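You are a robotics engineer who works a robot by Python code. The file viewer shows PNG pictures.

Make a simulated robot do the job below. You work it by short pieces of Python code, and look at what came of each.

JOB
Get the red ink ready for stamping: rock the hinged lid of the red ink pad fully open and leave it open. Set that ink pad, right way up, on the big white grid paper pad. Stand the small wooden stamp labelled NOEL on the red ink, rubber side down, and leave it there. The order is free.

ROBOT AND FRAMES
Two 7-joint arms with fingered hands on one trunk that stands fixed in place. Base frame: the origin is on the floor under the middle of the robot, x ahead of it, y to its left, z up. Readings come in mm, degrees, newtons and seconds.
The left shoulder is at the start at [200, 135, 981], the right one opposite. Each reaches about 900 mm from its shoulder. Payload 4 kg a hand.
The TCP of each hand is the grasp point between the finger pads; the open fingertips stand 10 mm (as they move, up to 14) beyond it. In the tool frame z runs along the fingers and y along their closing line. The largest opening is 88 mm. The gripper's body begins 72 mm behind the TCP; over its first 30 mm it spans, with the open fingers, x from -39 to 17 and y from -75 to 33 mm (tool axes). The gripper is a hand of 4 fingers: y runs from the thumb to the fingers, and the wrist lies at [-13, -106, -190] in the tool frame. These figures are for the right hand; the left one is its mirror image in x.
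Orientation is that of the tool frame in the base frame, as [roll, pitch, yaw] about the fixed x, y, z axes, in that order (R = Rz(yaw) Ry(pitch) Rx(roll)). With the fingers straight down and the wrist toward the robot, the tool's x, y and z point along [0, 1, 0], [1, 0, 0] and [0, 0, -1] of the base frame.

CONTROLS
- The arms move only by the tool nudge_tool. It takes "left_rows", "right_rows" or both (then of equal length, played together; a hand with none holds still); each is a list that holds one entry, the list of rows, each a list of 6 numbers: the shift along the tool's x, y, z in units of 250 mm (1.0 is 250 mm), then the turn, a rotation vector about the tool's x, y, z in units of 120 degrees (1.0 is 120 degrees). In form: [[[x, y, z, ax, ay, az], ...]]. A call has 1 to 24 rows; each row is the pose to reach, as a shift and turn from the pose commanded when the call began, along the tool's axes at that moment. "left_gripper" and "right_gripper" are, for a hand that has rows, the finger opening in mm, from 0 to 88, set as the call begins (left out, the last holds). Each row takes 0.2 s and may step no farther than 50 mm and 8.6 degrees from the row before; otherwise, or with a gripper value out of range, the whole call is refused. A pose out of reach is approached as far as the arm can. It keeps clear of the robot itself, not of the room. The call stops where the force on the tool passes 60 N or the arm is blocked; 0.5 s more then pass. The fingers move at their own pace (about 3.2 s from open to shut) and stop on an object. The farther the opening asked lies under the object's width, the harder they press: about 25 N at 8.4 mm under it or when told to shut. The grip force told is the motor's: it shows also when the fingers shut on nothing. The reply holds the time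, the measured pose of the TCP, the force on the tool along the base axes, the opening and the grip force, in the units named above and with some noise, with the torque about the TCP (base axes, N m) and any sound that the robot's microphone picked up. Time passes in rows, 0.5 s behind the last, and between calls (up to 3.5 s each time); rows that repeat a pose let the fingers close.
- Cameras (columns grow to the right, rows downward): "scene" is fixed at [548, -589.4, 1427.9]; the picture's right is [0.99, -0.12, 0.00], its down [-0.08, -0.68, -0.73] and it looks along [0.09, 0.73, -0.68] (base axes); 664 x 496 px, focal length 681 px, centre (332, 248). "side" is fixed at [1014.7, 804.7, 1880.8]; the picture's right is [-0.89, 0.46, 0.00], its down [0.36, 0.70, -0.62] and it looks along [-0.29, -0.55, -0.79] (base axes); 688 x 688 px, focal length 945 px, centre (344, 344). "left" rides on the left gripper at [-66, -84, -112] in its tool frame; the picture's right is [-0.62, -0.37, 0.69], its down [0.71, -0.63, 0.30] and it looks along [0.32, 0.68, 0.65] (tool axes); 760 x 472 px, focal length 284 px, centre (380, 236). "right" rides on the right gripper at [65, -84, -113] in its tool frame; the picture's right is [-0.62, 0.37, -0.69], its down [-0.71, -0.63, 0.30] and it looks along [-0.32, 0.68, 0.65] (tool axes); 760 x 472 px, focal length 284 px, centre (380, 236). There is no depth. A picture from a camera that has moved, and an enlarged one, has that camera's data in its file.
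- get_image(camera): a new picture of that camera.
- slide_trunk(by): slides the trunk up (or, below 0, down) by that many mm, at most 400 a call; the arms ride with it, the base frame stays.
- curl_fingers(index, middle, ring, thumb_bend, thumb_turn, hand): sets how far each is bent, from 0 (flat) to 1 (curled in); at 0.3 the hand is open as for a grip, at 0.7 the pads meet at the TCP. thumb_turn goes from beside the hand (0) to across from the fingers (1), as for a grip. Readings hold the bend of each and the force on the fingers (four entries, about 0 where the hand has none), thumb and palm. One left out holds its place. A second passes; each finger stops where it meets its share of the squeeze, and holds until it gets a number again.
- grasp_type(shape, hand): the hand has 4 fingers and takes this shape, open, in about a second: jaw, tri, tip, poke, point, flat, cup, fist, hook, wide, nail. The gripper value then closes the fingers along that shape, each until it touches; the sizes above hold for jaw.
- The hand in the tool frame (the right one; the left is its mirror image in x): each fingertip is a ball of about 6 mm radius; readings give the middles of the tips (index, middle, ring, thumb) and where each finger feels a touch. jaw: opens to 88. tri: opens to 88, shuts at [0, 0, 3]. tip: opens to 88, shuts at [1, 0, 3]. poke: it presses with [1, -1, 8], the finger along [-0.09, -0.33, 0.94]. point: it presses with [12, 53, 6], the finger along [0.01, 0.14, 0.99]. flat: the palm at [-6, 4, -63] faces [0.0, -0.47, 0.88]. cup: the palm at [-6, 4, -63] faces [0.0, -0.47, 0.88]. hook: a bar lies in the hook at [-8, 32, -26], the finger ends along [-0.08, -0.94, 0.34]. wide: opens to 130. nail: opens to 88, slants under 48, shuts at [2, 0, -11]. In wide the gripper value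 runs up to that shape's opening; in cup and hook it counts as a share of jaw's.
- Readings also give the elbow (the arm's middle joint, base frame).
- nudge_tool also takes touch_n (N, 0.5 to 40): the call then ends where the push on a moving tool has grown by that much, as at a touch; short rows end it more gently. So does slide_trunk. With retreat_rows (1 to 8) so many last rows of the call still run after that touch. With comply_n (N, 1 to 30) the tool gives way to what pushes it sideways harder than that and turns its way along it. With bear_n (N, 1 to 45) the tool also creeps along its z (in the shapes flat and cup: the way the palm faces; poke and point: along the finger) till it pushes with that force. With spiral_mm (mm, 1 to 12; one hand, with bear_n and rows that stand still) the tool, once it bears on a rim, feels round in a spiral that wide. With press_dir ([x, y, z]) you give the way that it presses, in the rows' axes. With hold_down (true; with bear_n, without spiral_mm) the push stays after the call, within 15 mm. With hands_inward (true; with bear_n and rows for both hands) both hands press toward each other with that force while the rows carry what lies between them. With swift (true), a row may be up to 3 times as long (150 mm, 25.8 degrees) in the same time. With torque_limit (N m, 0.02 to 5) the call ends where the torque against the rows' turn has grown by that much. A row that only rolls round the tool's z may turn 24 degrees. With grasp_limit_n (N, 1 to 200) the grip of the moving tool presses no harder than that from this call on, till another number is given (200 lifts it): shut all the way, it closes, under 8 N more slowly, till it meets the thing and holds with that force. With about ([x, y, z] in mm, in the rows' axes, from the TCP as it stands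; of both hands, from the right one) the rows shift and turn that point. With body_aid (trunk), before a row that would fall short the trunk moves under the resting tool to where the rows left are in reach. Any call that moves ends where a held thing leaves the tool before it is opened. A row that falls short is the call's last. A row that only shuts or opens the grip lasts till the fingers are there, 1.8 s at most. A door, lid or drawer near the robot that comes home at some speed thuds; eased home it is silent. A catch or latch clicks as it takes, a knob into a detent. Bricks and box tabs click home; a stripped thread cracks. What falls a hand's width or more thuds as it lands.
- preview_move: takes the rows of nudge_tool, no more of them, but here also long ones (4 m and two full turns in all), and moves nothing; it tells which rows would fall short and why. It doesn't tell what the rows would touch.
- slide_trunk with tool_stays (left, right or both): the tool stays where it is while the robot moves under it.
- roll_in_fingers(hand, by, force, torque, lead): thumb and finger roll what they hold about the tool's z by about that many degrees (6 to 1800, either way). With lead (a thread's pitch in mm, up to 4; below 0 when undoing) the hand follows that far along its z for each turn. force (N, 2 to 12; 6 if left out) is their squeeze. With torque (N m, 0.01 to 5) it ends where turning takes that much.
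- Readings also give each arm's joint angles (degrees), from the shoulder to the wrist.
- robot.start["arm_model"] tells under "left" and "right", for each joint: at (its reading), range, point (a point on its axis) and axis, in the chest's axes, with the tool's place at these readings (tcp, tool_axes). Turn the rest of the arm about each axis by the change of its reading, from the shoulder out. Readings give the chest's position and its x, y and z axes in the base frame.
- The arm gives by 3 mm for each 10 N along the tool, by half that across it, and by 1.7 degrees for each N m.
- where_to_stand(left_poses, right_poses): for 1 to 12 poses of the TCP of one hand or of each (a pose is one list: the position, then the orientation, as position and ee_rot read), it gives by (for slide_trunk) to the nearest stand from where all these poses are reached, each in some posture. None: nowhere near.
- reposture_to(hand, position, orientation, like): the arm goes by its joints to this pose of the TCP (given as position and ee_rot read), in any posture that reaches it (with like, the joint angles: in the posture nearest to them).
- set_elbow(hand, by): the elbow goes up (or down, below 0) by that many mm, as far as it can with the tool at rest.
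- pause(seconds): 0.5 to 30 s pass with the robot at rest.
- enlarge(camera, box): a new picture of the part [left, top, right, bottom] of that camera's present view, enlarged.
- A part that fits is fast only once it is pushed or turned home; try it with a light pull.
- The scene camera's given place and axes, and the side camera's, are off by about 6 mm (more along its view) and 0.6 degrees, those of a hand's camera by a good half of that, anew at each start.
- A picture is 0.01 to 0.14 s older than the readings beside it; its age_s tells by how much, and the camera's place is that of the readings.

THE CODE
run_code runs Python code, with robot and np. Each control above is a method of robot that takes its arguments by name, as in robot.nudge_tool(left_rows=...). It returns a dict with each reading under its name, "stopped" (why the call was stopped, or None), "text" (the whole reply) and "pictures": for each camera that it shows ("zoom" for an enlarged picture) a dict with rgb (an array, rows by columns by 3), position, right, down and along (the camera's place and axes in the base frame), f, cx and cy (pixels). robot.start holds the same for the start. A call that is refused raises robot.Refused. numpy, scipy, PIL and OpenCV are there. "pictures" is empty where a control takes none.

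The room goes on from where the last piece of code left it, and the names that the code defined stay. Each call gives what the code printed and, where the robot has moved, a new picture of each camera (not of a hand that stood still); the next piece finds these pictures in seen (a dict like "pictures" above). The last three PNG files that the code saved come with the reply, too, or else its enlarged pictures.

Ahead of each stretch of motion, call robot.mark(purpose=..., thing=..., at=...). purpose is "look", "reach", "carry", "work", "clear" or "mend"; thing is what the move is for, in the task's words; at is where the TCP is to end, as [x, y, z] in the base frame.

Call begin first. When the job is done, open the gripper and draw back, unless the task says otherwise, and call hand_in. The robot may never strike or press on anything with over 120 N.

Request:
begin()

```text
The code runs in /workdir/runs/start0.
clock: 0.0
left_position: [616.0, 182.8, 968.3]
left_ee_rot: [-179.8, -0.1, 90.2]
left_ft_force: [0.4, 0.2, -0.3]
left_ft_torque: [0.0, 0.0, 0.02]
left_gripper_width: 87.6
left_gripper_force: 0.0
left_shape: jaw
left_bend: [0.3, 0.3, 0.3, 0.3, 0.97]
left_finger forces: [0.1, 0.0, 0.0, 0.1, 0.0, 0.0]
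left_fingertips: [[-5.1, 48.0, 1.5], [9.3, 49.5, 2.9], [23.3, 50.2, -0.2], [0.3, -49.7, 0.7]]
left_joint angles: [2.7, 1.8, -8.3, 128.9, 28.3, 14.5, -36.2]
left_elbow: [250.2, 144.6, 1339.8]
right_position: [431.0, -252.6, 997.4]
right_ee_rot: [-179.9, 0.0, 89.9]
right_ft_force: [0.3, -0.2, -0.3]
right_ft_torque: [0.02, 0.01, 0.0]
right_gripper_width: 87.6
right_gripper_force: 0.1
right_shape: jaw
right_bend: [0.3, 0.3, 0.3, 0.3, 0.97]
right_finger forces: [0.0, 0.0, 0.0, 0.0, 0.1, 0.0]
right_fingertips: [[4.5, 48.5, 2.3], [-9.2, 49.7, 2.4], [-23.4, 49.6, -0.3], [0.4, -49.3, 0.6]]
right_joint angles: [-16.1, -36.3, -40.0, 145.6, -15.6, 29.4, -13.8]
right_elbow: [24.8, -212.4, 1288.8]
trunk travel left (down, up): [-436.0, 334.0]
chest position: [201.2, 1.0, 978.9]
chest axes: [[1.0, 0.0, -0.0009], [0.0, 1.0, 0.0001], [0.0009, -0.0001, 1.0]]
at 0 s; pictures: scene, right, left, side
```

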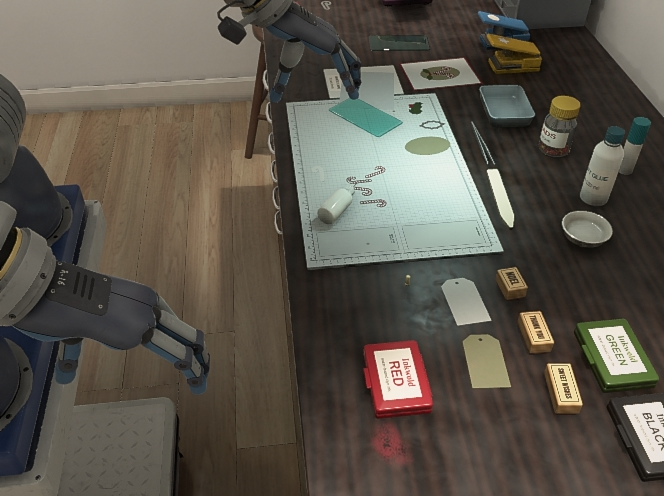

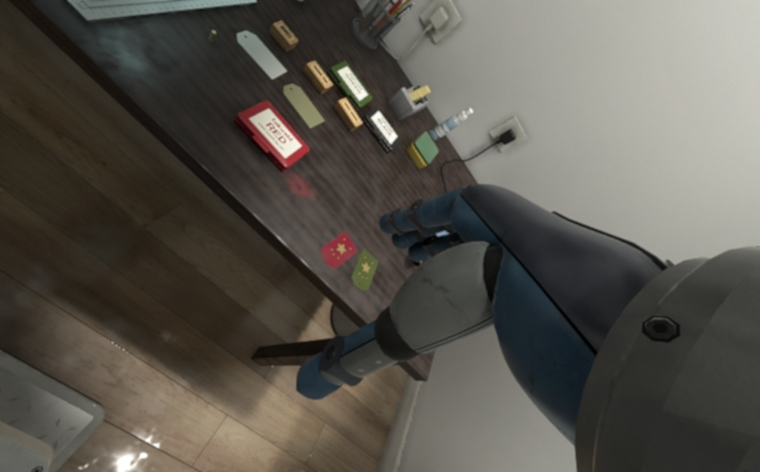

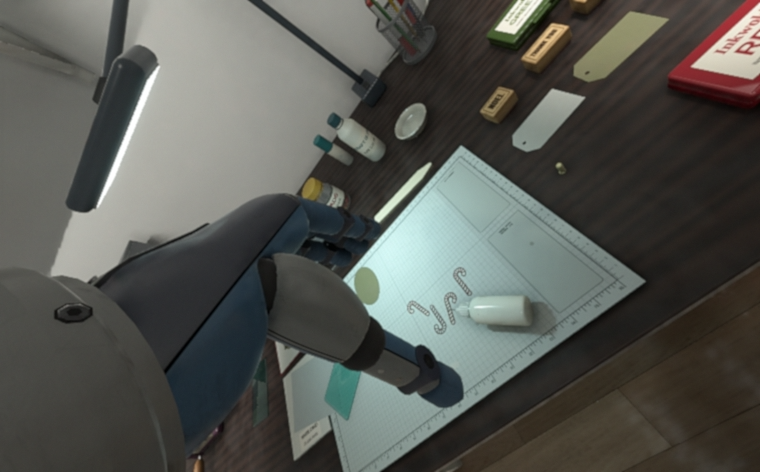

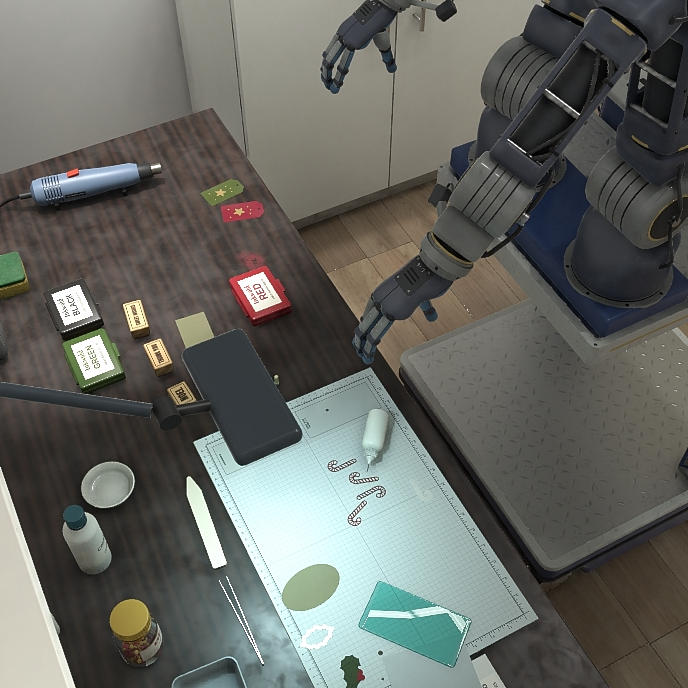

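```python
from PIL import Image
print(robot.start.keys())
print(robot.start['arm_model'])
Z={}
def zoom(cam,box,name):
    r=robot.enlarge(camera=cam,box=box)
    p=r['pictures']['zoom']; Z[name]=p
    Image.fromarray(p['rgb']).save(name+'.png')
    print(name,p['rgb'].shape,{k:v for k,v in p.items() if k!='rgb'})
    return p
zoom('scene',[345,325,455,430],'s_red')
zoom('side',[215,250,305,340],'d_red')
zoom('right',[220,85,330,185],'r_red')
```

```text
dict_keys(['stopped', 'text', 'clock', 'left_position', 'left_ee_rot', 'left_ft_force', 'left_ft_torque', 'left_gripper_width', 'left_gripper_force', 'left_shape', 'left_bend', 'left_finger forces', 'left_fingertips', 'left_joint angles', 'left_elbow', 'right_position', 'right_ee_rot', 'right_ft_force', 'right_ft_torque', 'right_gripper_width', 'right_gripper_force', 'right_shape', 'right_bend', 'right_finger forces', 'right_fingertips', 'right_joint angles', 'right_elbow', 'trunk travel left (down, up)', 'chest position', 'chest axes', 'pictures', 'arm_model'])
{'left': {'at': [2.72, 1.79, -8.31, 128.88, 28.26, 14.52, -36.18], 'range': [[-124.0, 124.0], [-84.0, 118.0], [-147.0, 147.0], [2.0, 147.0], [-164.0, 164.0], [-115.0, 115.0], [-172.0, 172.0]], 'point': [[-0.8, 135.1, -149.5], [-0.9, 135.1, 0.5], [2.3, 135.3, 108.5], [46.3, 142.7, 359.6], [146.1, 162.4, 321.1], [308.0, 194.5, 179.7], [350.2, 194.5, 123.9]], 'axis': [[-0.0009, 0.0001, 1.0], [-0.0475, 0.9989, -0.0001], [-0.0302, -0.0016, -0.9995], [-0.1914, 0.9815, 0.0042], [-0.7448, -0.148, 0.6507], [-0.4712, 0.8071, -0.3558], [-0.6026, 0.0, 0.7981]], 'slides': [False, False, False, False, False, False, False], 'tcp': [414.1, 181.9, -10.0], 'tool_axes': [[-0.0001, 1.0, -0.0001], [1.0, 0.0001, 0.0009], [0.0009, -0.0001, -1.0]]}, 'right': {'at': [-16.06, -36.33, -39.97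, 145.65, -15.62, 29.39, -13.75], 'range': [[-124.0, 124.0], [-84.0, 118.0], [-147.0, 147.0], [2.0, 147.0], [-164.0, 164.0], [-115.0, 115.0], [-172.0, 172.0]], 'point': [[-0.8, -134.9, -149.5], [-0.9, -134.9, 0.5], [-62.6, -152.6, 87.5], [-177.8, -210.5, 307.5], [-73.6, -239.5, 296.5], [123.2, -264.8, 207.8], [165.4, -264.8, 151.9]], 'axis': [[0.0009, -0.0001, -1.0], [-0.2766, 0.961, -0.0003], [-0.57, -0.1638, 0.8051], [0.285, 0.8797, 0.3807], [0.9055, -0.1167, -0.4081], [0.1897, 0.9713, 0.1432], [0.6025, -0.0001, -0.7981]], 'slides': [False, False, False, False, False, False, False], 'tcp': [229.3, -252.2, 18.1], 'tool_axes': [[0.0, 1.0, -0.0001], [1.0, 0.0, 0.0009], [0.0009, -0.0001, -1.0]]}}
s_red (496, 664, 3) {'position': array([ 548. , -589.4, 1427.9]), 'right': array([ 0.9928, -0.1194,  0.    ]), 'down': array([-0.0815, -0.6776, -0.7309]), 'along': array([ 0.0872,  0.7256, -0.6825]), 'f': 3218.7, 'cx': 10.8, 'cy': -363.7, 'age_s': 0.035}
d_red (688, 688, 3) {'position': array([1014.7,  804.7, 1880.8]), 'right': array([-0.8866,  0.4626,  0.    ]), 'down': array([ 0.3638,  0.6973, -0.6177]), 'along': array([-0.2857, -0.5476, -0.7864]), 'f': 7225.0, 'cx': 986.1, 'cy': 718.6, 'age_s': 0.045}
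r_red (472, 760, 3) {'position': array([ 346.5, -188. , 1110.5]), 'right': array([ 0.3684, -0.6207,  0.6922]), 'down': array([-0.6314, -0.7135, -0.3038]), 'along': array([ 0.6824, -0.325 , -0.6547]), 'f': 1338.6, 'cx': 875.6, 'cy': 712.7, 'age_s': 0.043}
at 0 s; pictures: s_red.png, d_red.png, r_red.png
```

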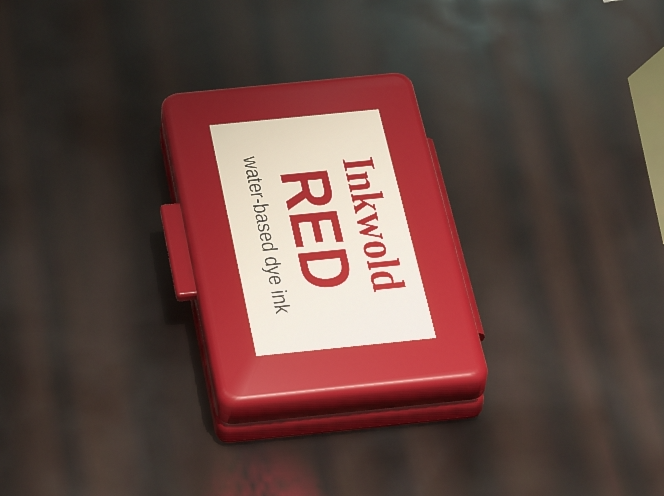

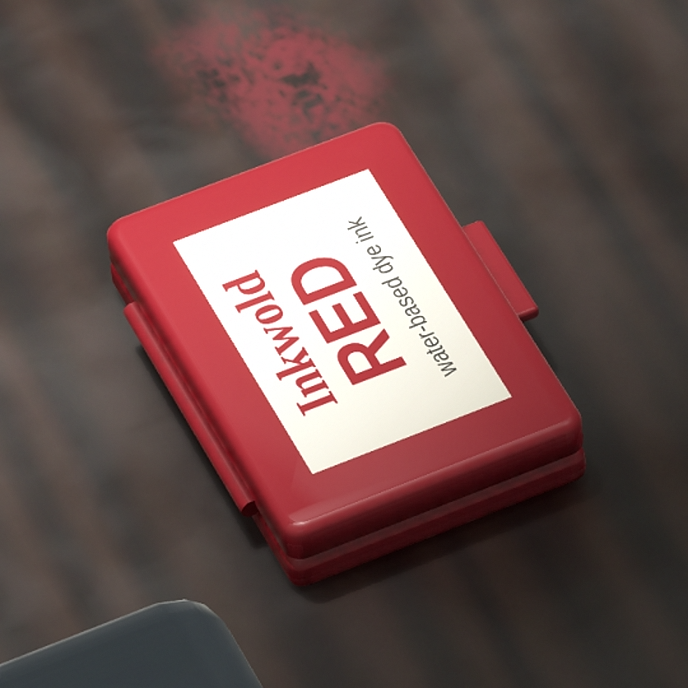

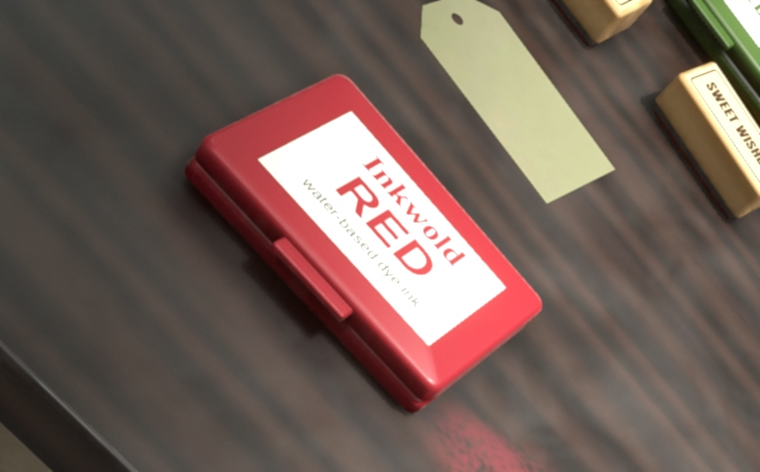

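```python
zoom('scene',[460,245,570,327],'s_noel')
zoom('side',[135,345,235,445],'d_noel')
zoom('left',[450,60,590,180],'l_noel')
```

```text
s_noel (496, 664, 3) {'position': array([ 548. , -589.4, 1427.9]), 'right': array([ 0.9928, -0.1194,  0.    ]), 'down': array([-0.0815, -0.6776, -0.7309]), 'along': array([ 0.0872,  0.7256, -0.6825]), 'f': 4113.0, 'cx': -772.7, 'cy': 18.6, 'age_s': 0.035}
d_noel (688, 688, 3) {'position': array([1014.7,  804.7, 1880.8]), 'right': array([-0.8866,  0.4626,  0.    ]), 'down': array([ 0.3638,  0.6973, -0.6177]), 'along': array([-0.2857, -0.5476, -0.7864]), 'f': 6502.5, 'cx': 1437.9, 'cy': -6.9, 'age_s': 0.045}
l_noel (472, 760, 3) {'position': array([ 532.3,  116.9, 1082.9]), 'right': array([-0.3694, -0.6195, -0.6927]), 'down': array([-0.6299,  0.7149, -0.3035]), 'along': array([ 0.6832,  0.3242, -0.6543]), 'f': 1115.5, 'cx': -170.7, 'cy': 692.3, 'age_s': 0.043}
at 0 s; pictures: s_noel.png, d_noel.png, l_noel.png
```

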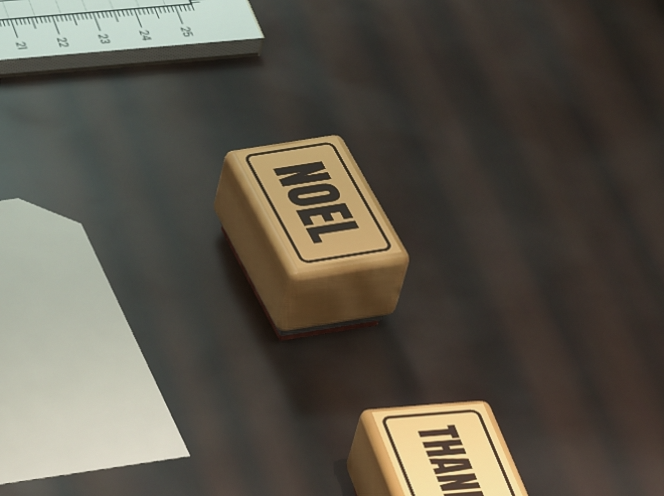

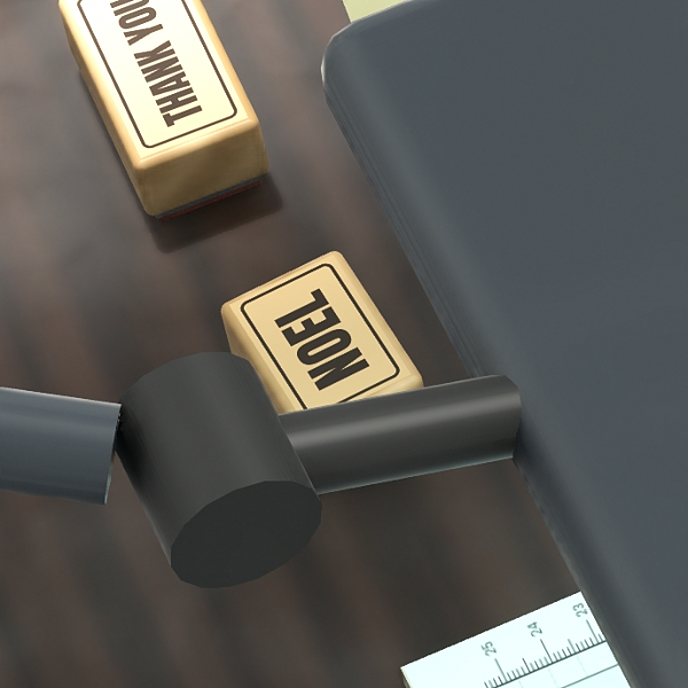

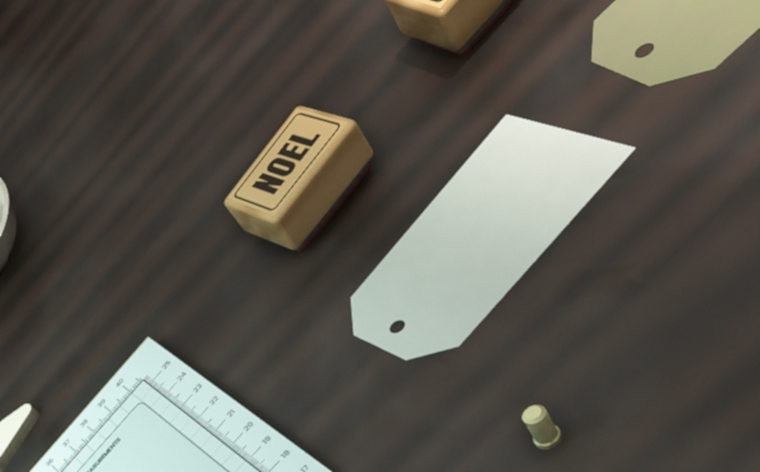

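```python
zoom('scene',[270,80,540,282],'s_pad')
zoom('side',[170,320,540,688],'d_pad')
zoom('left',[620,0,760,130],'l_red')
```

```text
s_pad (496, 664, 3) {'position': array([ 548. , -589.4, 1427.9]), 'right': array([ 0.9928, -0.1194,  0.    ]), 'down': array([-0.0815, -0.6776, -0.7309]), 'along': array([ 0.0872,  0.7256, -0.6825]), 'f': 1673.1, 'cx': 152.8, 'cy': 412.5, 'age_s': 0.035}
d_pad (688, 688, 3) {'position': array([1014.7,  804.7, 1880.8]), 'right': array([-0.8866,  0.4626,  0.    ]), 'down': array([ 0.3638,  0.6973, -0.6177]), 'along': array([-0.2857, -0.5476, -0.7864]), 'f': 1757.4, 'cx': 323.5, 'cy': 48.3, 'age_s': 0.045}
l_red (472, 760, 3) {'position': array([ 532.3,  116.9, 1082.9]), 'right': array([-0.3694, -0.6195, -0.6927]), 'down': array([-0.6299,  0.7149, -0.3035]), 'along': array([ 0.6832,  0.3242, -0.6543]), 'f': 1029.7, 'cx': -619.7, 'cy': 856.9, 'age_s': 0.043}
at 0 s; pictures: s_pad.png, d_pad.png, l_red.png
```

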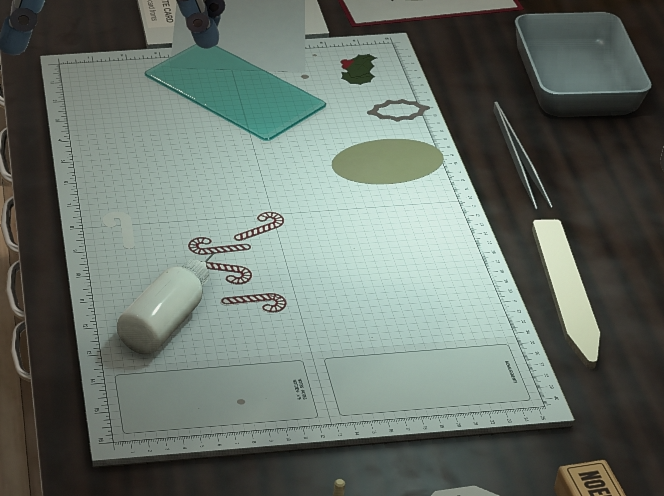

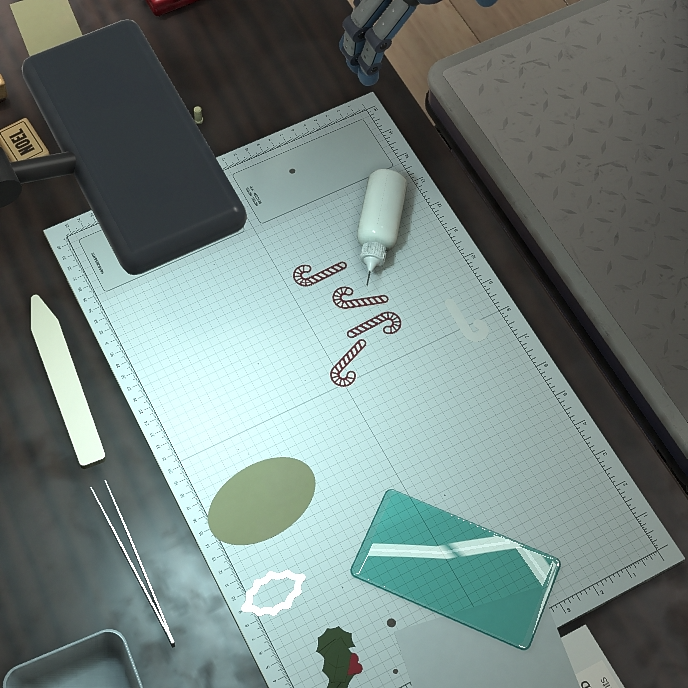

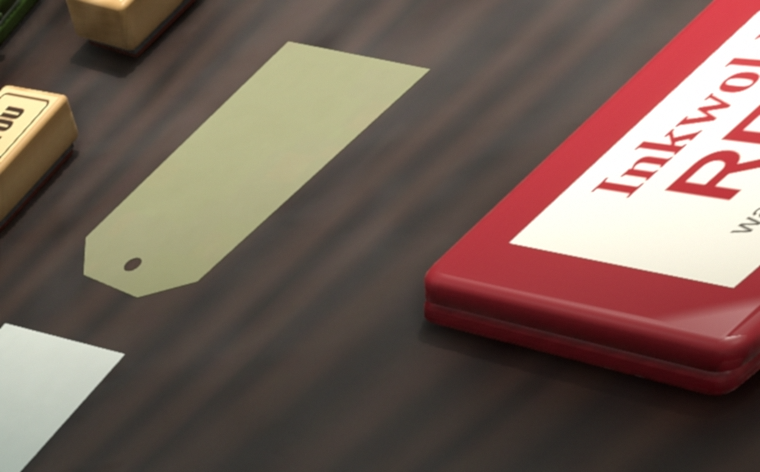

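```python
from scipy.spatial.transform import Rotation as Rot
from scipy.optimize import least_squares
for k,v in robot.start['pictures'].items(): Z[k]=v
camof=lambda n: {'s':'scene','d':'side','l':'left','r':'right'}[n[0]] if n[1]=='_' else n
obs={
'A':{'s_red':(210,125),'d_red':(512,397),'r_red':(258,158),'l_red':(733,287)},
'B':{'s_red':(379,109),'d_red':(312,474),'r_red':(352,111),'l_red':(509,243)},
'C':{'s_red':(436,338),'d_red':(172,241),'r_red':(506,288)},
'D':{'s_red':(256,356),'d_red':(368,169),'r_red':(429,346)},
'wt1':{'s_noel':(189,456),'l_noel':(506,114),'right':(287,71)},
'gt1':{'r_red':(615,169),'l_red':(290,41),'scene':(511,386.5),'side':(175.5,320.5)},
'gt2':{'r_red':(548,203),'l_red':(431,69),'scene':(472,388.5),'side':(203.5,311.5)},
'gth':{'r_red':(458,19),'l_red':(133,264)},
'p+-':{'s_noel':(263,38),'d_noel':(401,668),'l_noel':(148,337)},
'p--':{'s_pad':(92,460),'d_pad':(373,92),'left':(646,282)},
'p-+':{'s_pad':(41,56),'d_pad':(685,559)},
'dot':{'s_pad':(241,402),'d_pad':(292,171),'left':(531.5,243.5)},
'dot2':{'s_pad':(305,77),'d_pad':(391,623)},
'n1':{'s_noel':(300,264),'d_noel':(331,262),'l_noel':(341,122)},
'n2':{'s_noel':(393,250),'d_noel':(238,304),'l_noel':(298,112)},
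'n3':{'s_noel':(243,155),'l_noel':(274,211),'d_noel':(402,372)},
'n4':{'s_noel':(332,141),'l_noel':(232,196)},
}
def ray(p,uv,corr=None):
    d=p['along']+p['right']*(uv[0]-p['cx'])/p['f']+p['down']*(uv[1]-p['cy'])/p['f']
    o=np.array(p['position'],float)
    if corr is not None:
        d=Rot.from_rotvec(corr[3:]).apply(d); o=o+corr[:3]
    return o,d/np.linalg.norm(d)
def proj(p,X,corr=None):
    v=np.array(X,float)-p['position']
    if corr is not None:
        v=Rot.from_rotvec(corr[3:]).inv().apply(v-corr[:3])
    return np.stack([p['cx']+p['f']*(v@p['right'])/(v@p['along']),p['cy']+p['f']*(v@p['down'])/(v@p['along'])],-1)
def tri(rays):
    A=np.zeros((3,3));b=np.zeros(3)
    for o,d in rays:
        M=np.eye(3)-np.outer(d,d);A+=M;b+=M@o
    X=np.linalg.solve(A,b)
    return X,[round(float(np.linalg.norm(np.cross(X-o,d))),1) for o,d in rays]
np.set_printoptions(precision=2,suppress=True,linewidth=160)
X0={k:tri([ray(Z[n],uv) for n,uv in o.items()]) for k,o in obs.items()}
for k in X0: print(k,X0[k])
cams=['scene','side','left','right']; keys=list(obs)
def res(x):
    C={c:x[6*i:6*i+6] for i,c in enumerate(cams)}
    r=[]
    for j,k in enumerate(keys):
        X=x[24+3*j:27+3*j]
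        for n,uv in obs[k].items():
            s=(2.5 if k[0]=='n' else 1.2) if n[1]=='_' else 0.7
            r+=list((proj(Z[n],X,C[camof(n)])-uv)/s)
    for c in cams:
        k=1 if c in('scene','side') else 0.55
        r+=list(C[c][:3]/(4.5*k))+list(C[c][3:]/(np.radians(0.4)*k))
    return np.array(r)
sol=least_squares(res,np.r_[np.zeros(24),np.concatenate([X0[k][0] for k in keys])],x_scale='jac')
CC={c:sol.x[6*i:6*i+6] for i,c in enumerate(cams)}
P={k:sol.x[24+3*j:27+3*j] for j,k in enumerate(keys)}
print(sol.cost)
for c in cams: print(c,CC[c][:3],np.degrees(CC[c][3:]))
cov=np.linalg.inv(sol.jac.T@sol.jac)
for j,k in enumerate(keys): print(k,P[k],np.sqrt(np.diag(cov)[24+3*j:27+3*j]))
```

```text
A (array([657.87, -83.32, 771.06]), [3.7, 2.1, 1.9, 3.6])
B (array([701.99, -83.54, 770.81]), [3.9, 2.2, 1.8, 3.9])
C (array([ 702.5 , -154.19,  772.43]), [2.5, 1.0, 2.7])
D (array([ 658.42, -154.11,  772.41]), [2.5, 0.8, 2.7])
wt1 (array([820.98, -36.45, 750.99]), [4.2, 3.3, 1.7])
gt1 (array([ 813.99, -140.63,  752.1 ]), [1.3, 4.4, 4.1, 2.0])
gt2 (array([ 768.26, -137.02,  751.97]), [1.1, 4.2, 3.1, 2.6])
gth (array([796.82, -67.11, 749.41]), [1.8, 1.8])
p+- (array([873.16,  82.11, 758.51]), [3.7, 1.9, 4.7])
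p-- (array([591.96,  83.12, 761.13]), [2.5, 1.7, 3.8])
p-+ (array([596.06, 516.03, 764.69]), [0.1, 0.1])
dot (array([683.3 , 120.67, 760.31]), [2.9, 1.6, 4.0])
dot2 (array([787.96, 463.78, 764.35]), [0.1, 0.1])
n1 (array([851.14,  -6.05, 776.77]), [3.1, 1.6, 3.9])
n2 (array([872.24,  -4.52, 776.42]), [3.6, 2.1, 4.7])
n3 (array([848.3 ,  27.36, 776.8 ]), [3.7, 4.8, 2.1])
n4 (array([869.48,  30.56, 775.56]), [4.0, 4.0])
4.850049914814534
scene [-1.64 -1.35 -0.12] [-0.29  0.07  0.07]
side [-0.88  0.11 -0.34] [ 0.14 -0.01  0.03]
left [0.97 0.03 0.78] [-0.08 -0.08  0.07]
right [-0.21  0.35 -0.65] [ 0.09  0.12 -0.07]
A [657.79 -83.97 767.58] [2.   1.91 2.41]
B [702.04 -84.08 767.46] [2.05 1.92 2.41]
C [ 701.82 -154.55  767.5 ] [2.07 1.97 2.45]
D [ 657.61 -154.41  767.36] [2.02 1.95 2.46]
wt1 [821.14 -37.57 748.77] [2.25 2.   2.51]
gt1 [ 814.13 -141.39  748.98] [2.29 2.07 2.58]
gt2 [ 768.55 -137.51  748.74] [2.21 2.03 2.55]
gth [798.13 -67.14 748.54] [2.29 2.03 2.6 ]
p+- [873.43  81.85 754.58] [2.31 2.05 2.47]
p-- [591.01  82.28 754.83] [2.03 1.93 2.64]
p-+ [592.53 516.54 755.82] [2.56 2.59 3.21]
dot [683.12 120.39 754.91] [2.14 2.   2.58]
dot2 [785.61 464.13 755.51] [2.57 2.53 3.05]
n1 [851.32  -6.57 772.83] [2.26 2.03 2.45]
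n2 [872.53  -5.05 772.83] [2.3  2.05 2.46]
n3 [848.57  26.91 773.08] [2.26 2.03 2.45]
n4 [869.76  28.96 773.04] [2.38 2.11 2.59]
at 0 s; pictures: none, as the robot has not moved
```

```python
def onz(n,uv,z):
    o,d=ray(Z[n],uv,CC[camof(n)]); return o+d*(z-o[2])/d[2]
import cv2
def ortho(n,x0,x1,y0,y1,z,s=3,corr='auto',grid=20):
    p=Z[n]; c=CC[camof(n)] if isinstance(corr,str) else corr
    xs=np.arange(x0,x1,1/s); ys=np.arange(y1,y0,-1/s)
    G=np.stack(list(np.meshgrid(xs,ys))+[np.full((len(ys),len(xs)),z)],-1).reshape(-1,3)
    uv=proj(p,G,c).reshape(len(ys),len(xs),2).astype(np.float32)
    im=cv2.remap(p['rgb'],uv[...,0],uv[...,1],cv2.INTER_CUBIC).copy()
    for x in np.arange(np.ceil(x0/grid)*grid,x1,grid):
        u=int(round((x-x0)*s)); im[::4,u]=(255,255,0); cv2.putText(im,str(int(x)),(u+2,12),0,0.35,(255,255,0))
    for y in np.arange(np.ceil((y0+1)/grid)*grid,y1,grid):
        v=int(round((y1-y)*s)); im[v,::4]=(255,255,0); cv2.putText(im,str(int(y)),(2,v-2),0,0.35,(255,255,0))
    return im
Image.fromarray(ortho('scene',560,1020,-220,540,753,s=1.6,grid=40)).save('o1.png')
zoom('scene',[360,390,440,430],'s_red2')
zoom('right',[230,105,300,175],'r_red2')
```

```text
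s_red2 (496, 664, 3) {'position': array([ 548. , -589.4, 1427.9]), 'right': array([ 0.99, -0.12,  0.  ]), 'down': array([-0.08, -0.68, -0.73]), 'along': array([ 0.09,  0.73, -0.68]), 'f': 5655.4, 'cx': -232.4, 'cy': -1096.6, 'age_s': 0.035}
r_red2 (472, 760, 3) {'position': array([ 346.5, -188. , 1110.5]), 'right': array([ 0.37, -0.62,  0.69]), 'down': array([-0.63, -0.71, -0.3 ]), 'along': array([ 0.68, -0.33, -0.65]), 'f': 1912.3, 'cx': 1155.4, 'cy': 883.3, 'age_s': 0.043}
at 0 s; pictures: o1.png, s_red2.png, r_red2.png
```

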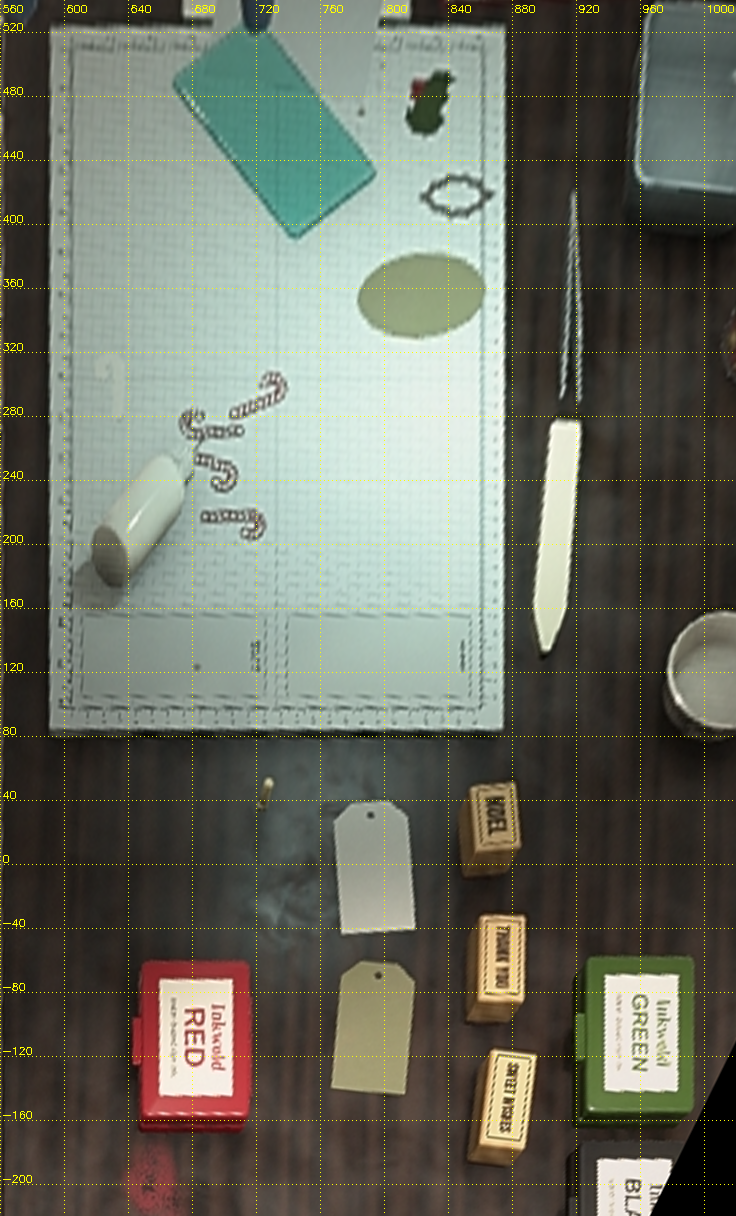

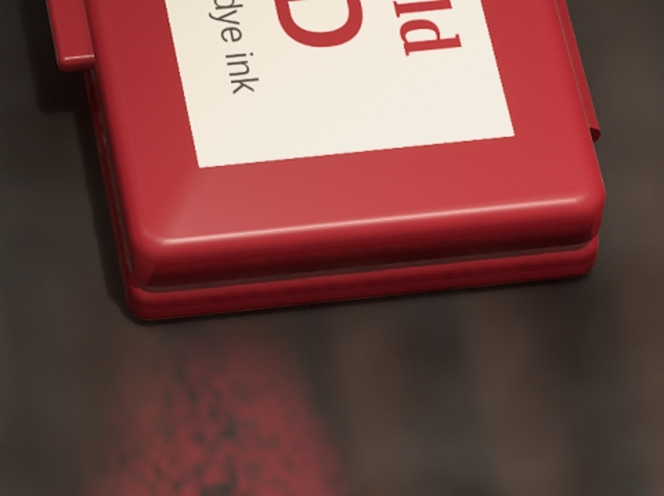

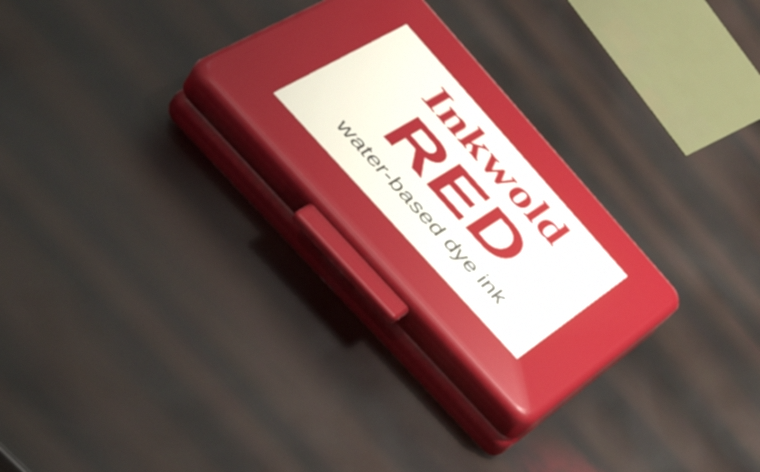

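```python
zoom('left',[20,0,260,230],'l_lamp')
zoom('side',[235,290,295,335],'d_red2')
zoom('side',[30,270,150,400],'d_green')
```

```text
l_lamp (472, 760, 3) {'position': array([ 532.3,  116.9, 1082.9]), 'right': array([-0.37, -0.62, -0.69]), 'down': array([-0.63,  0.71, -0.3 ]), 'along': array([ 0.68,  0.32, -0.65]), 'f': 582.0, 'cx': 779.8, 'cy': 484.3, 'age_s': 0.043}
d_red2 (688, 688, 3) {'position': array([1014.7,  804.7, 1880.8]), 'right': array([-0.89,  0.46,  0.  ]), 'down': array([ 0.36,  0.7 , -0.62]), 'along': array([-0.29, -0.55, -0.79]), 'f': 10837.5, 'cx': 1249.9, 'cy': 705.2, 'age_s': 0.045}
d_green (688, 688, 3) {'position': array([1014.7,  804.7, 1880.8]), 'right': array([-0.89,  0.46,  0.  ]), 'down': array([ 0.36,  0.7 , -0.62]), 'along': array([-0.29, -0.55, -0.79]), 'f': 5001.9, 'cx': 1688.2, 'cy': 391.6, 'age_s': 0.045}
at 0 s; pictures: l_lamp.png, d_red2.png, d_green.png
```

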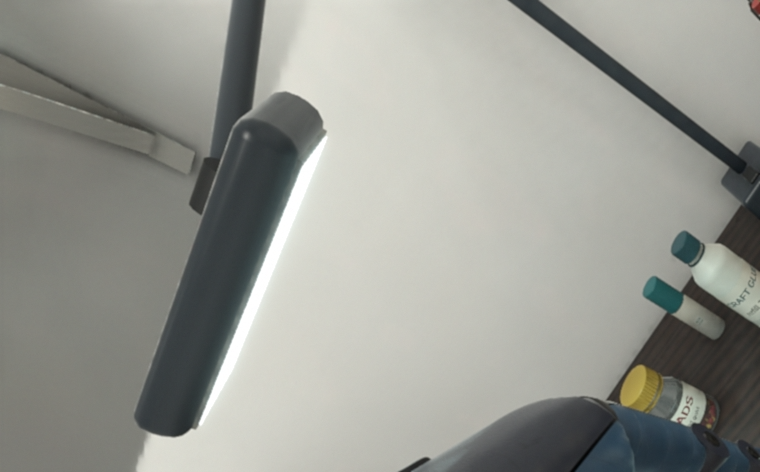

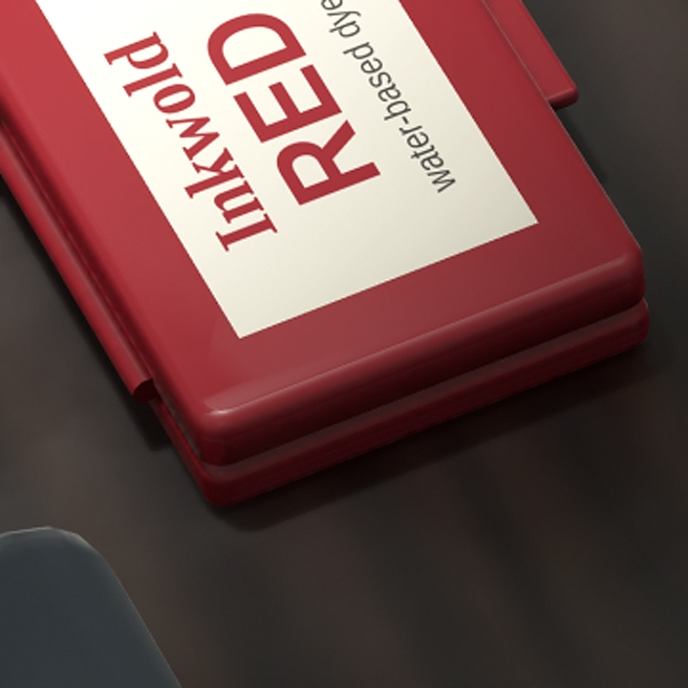

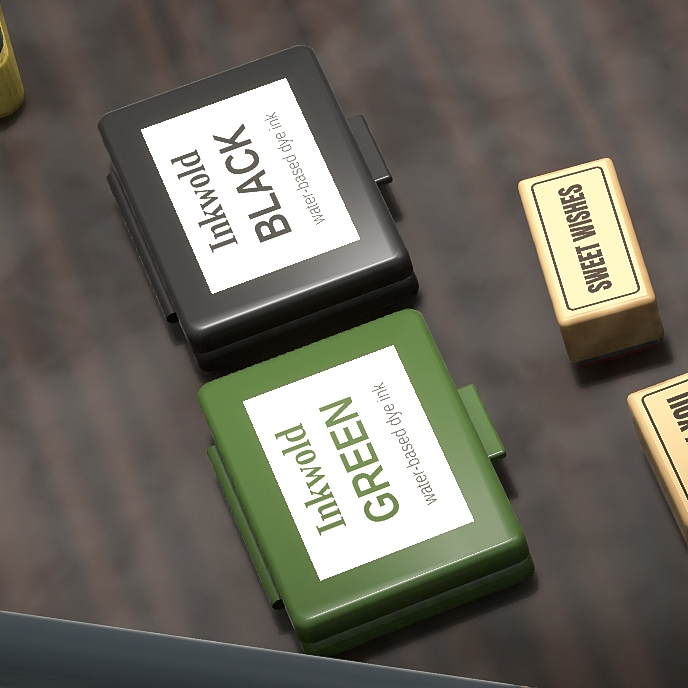

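```python
def T(**o): return tri([ray(Z[n],uv,CC[camof(n)]) for n,uv in o.items()])
print('tab -y front top',T(s_red=(178,294),d_red=(481,221),r_red2=(397,313),s_red2=(60,57)))
print('tab +y front top',T(s_red=(161,205),d_red=(537,309),r_red2=(293,210),d_red2=(577,93)))
print('hinge -y end',T(s_red2=(594,134),d_red=(133,311)))
print('lamp corner -x -y',T(l_lamp=(248,128),side=(243,330)))
print('lamp corner -x +y',T(l_lamp=(136,415),side=(301,432)))
for z in (1180,1200): print([onz('side',uv,z) for uv in [(243,330),(301,432),(238,462),(183,352)]])
ims=[ortho(n,625,735,-180,-60,765,s=4,grid=10) for n in ('s_red','d_red','r_red')]
Image.fromarray(np.hstack(ims)).save('o1.png')
def orthoy(n,x0,x1,z0,z1,y,s=10,grid=5,corr='auto'):
    p=Z[n]; c=CC[camof(n)] if isinstance(corr,str) else corr
    xs=np.arange(x0,x1,1/s); zs=np.arange(z1,z0,-1/s)
    X,Zz=np.meshgrid(xs,zs)
    G=np.stack([X,np.full(X.shape,y),Zz],-1).reshape(-1,3)
    uv=proj(p,G,c).reshape(len(zs),len(xs),2).astype(np.float32)
    im=cv2.remap(p['rgb'],uv[...,0],uv[...,1],cv2.INTER_CUBIC)
    im=(255*(im/255.)**0.6).astype(np.uint8)
    for x in np.arange(np.ceil(x0/grid)*grid,x1,grid):
        u=int(round((x-x0)*s)); im[::6,u]=(255,255,0); cv2.putText(im,str(int(x)),(u+2,12),0,0.35,(255,255,0))
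    for z in np.arange(np.ceil((z0+1)/grid)*grid,z1,grid):
        v=int(round((z1-z)*s)); im[v,::6]=(255,255,0); cv2.putText(im,str(int(z)),(2,v-2),0,0.35,(255,255,0))
    return im
Image.fromarray(np.vstack([orthoy('s_red2',630,730,740,775,-167.5),orthoy('d_red2',630,730,740,775,-71),orthoy('l_red',630,730,740,775,-71)])).save('o2.png')
```

```text
tab -y front top (array([ 642.1 , -132.61,  765.22]), [0.4, 0.3, 0.7, 0.4])
tab +y front top (array([ 642.02, -105.18,  764.54]), [0.2, 0.3, 0.4, 0.1])
hinge -y end (array([ 714.58, -149.11,  757.93]), [0.6, 0.6])
lamp corner -x -y (array([ 821.86,  210.74, 1117.41]), [0.5, 0.5])
lamp corner -x +y (array([ 825.  ,  351.39, 1120.3 ]), [2.2, 2.2])
[array([ 837.59,  260.07, 1180.  ]), array([ 838.84,  388.91, 1180.  ]), array([ 900.04,  391.37, 1180.  ]), array([ 897.98,  258.42, 1180.  ])]
[array([ 842.62,  275.63, 1200.  ]), array([ 843.84,  400.78, 1200.  ]), array([ 903.29,  403.17, 1200.  ]), array([ 901.29,  274.03, 1200.  ])]
at 0 s; pictures: o1.png, o2.png
```

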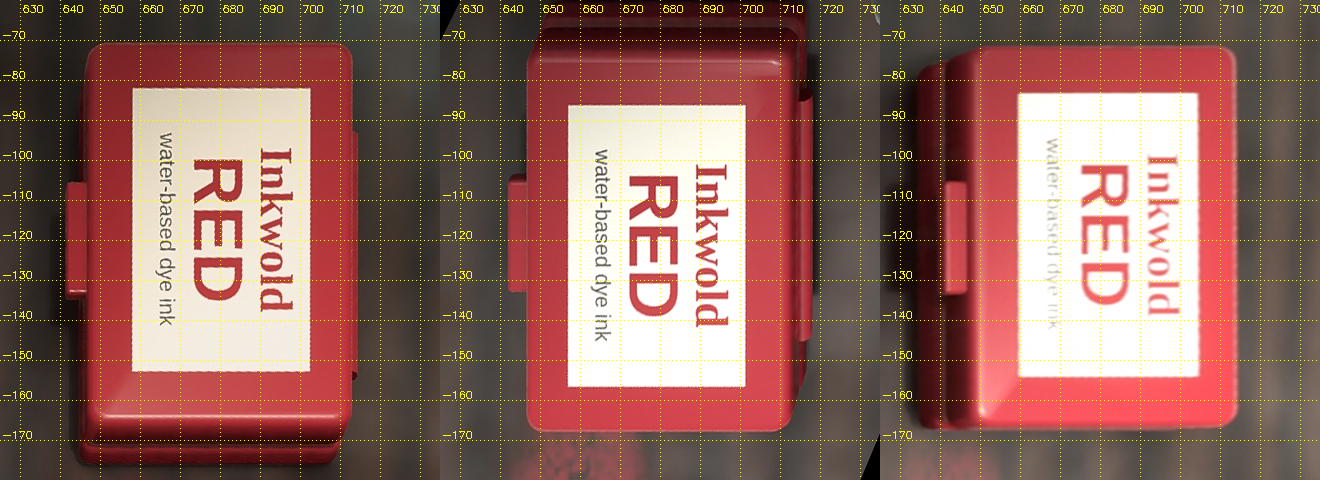

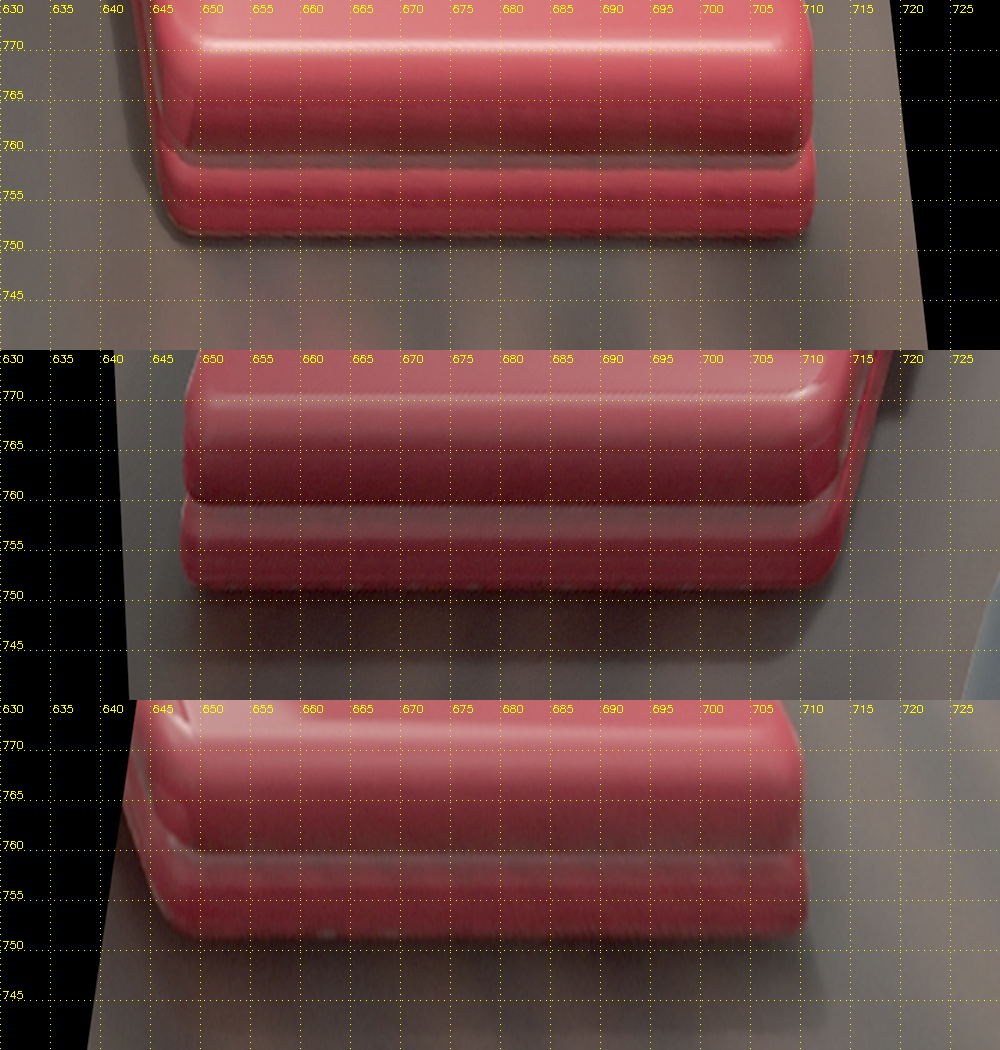

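```python
zoom('scene',[30,260,230,410],'s_hand')
zoom('side',[305,0,425,110],'d_hand')
zoom('scene',[250,0,390,110],'s_lhand')
Image.fromarray(np.hstack([orthoy('s_hand',340,510,980,1150,-252.6+4,s=4,grid=20),orthoy('d_hand',340,510,980,1150,-252.6+2,s=4,grid=20)])).save('o1.png')
Image.fromarray(orthoy('s_lhand',520,700,950,1110,181,s=5,grid=20)).save('o2.png')
Image.fromarray(np.hstack([Z['s_hand']['rgb'],Z['s_lhand']['rgb']])).save('o3.png')
```

```text
s_hand (496, 664, 3) {'position': array([ 548. , -589.4, 1427.9]), 'right': array([ 0.99, -0.12,  0.  ]), 'down': array([-0.08, -0.68, -0.73]), 'along': array([ 0.09,  0.73, -0.68]), 'f': 2253.1, 'cx': 999.9, 'cy': -39.7, 'age_s': 0.035}
d_hand (688, 688, 3) {'position': array([1014.7,  804.7, 1880.8]), 'right': array([-0.89,  0.46,  0.  ]), 'down': array([ 0.36,  0.7 , -0.62]), 'along': array([-0.29, -0.55, -0.79]), 'f': 5418.8, 'cx': 223.6, 'cy': 1972.3, 'age_s': 0.045}
s_lhand (496, 664, 3) {'position': array([ 548. , -589.4, 1427.9]), 'right': array([ 0.99, -0.12,  0.  ]), 'down': array([-0.08, -0.68, -0.73]), 'along': array([ 0.09,  0.73, -0.68]), 'f': 3072.4, 'cx': 386.1, 'cy': 1118.3, 'age_s': 0.035}
at 0 s; pictures: o1.png, o2.png, o3.png
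```

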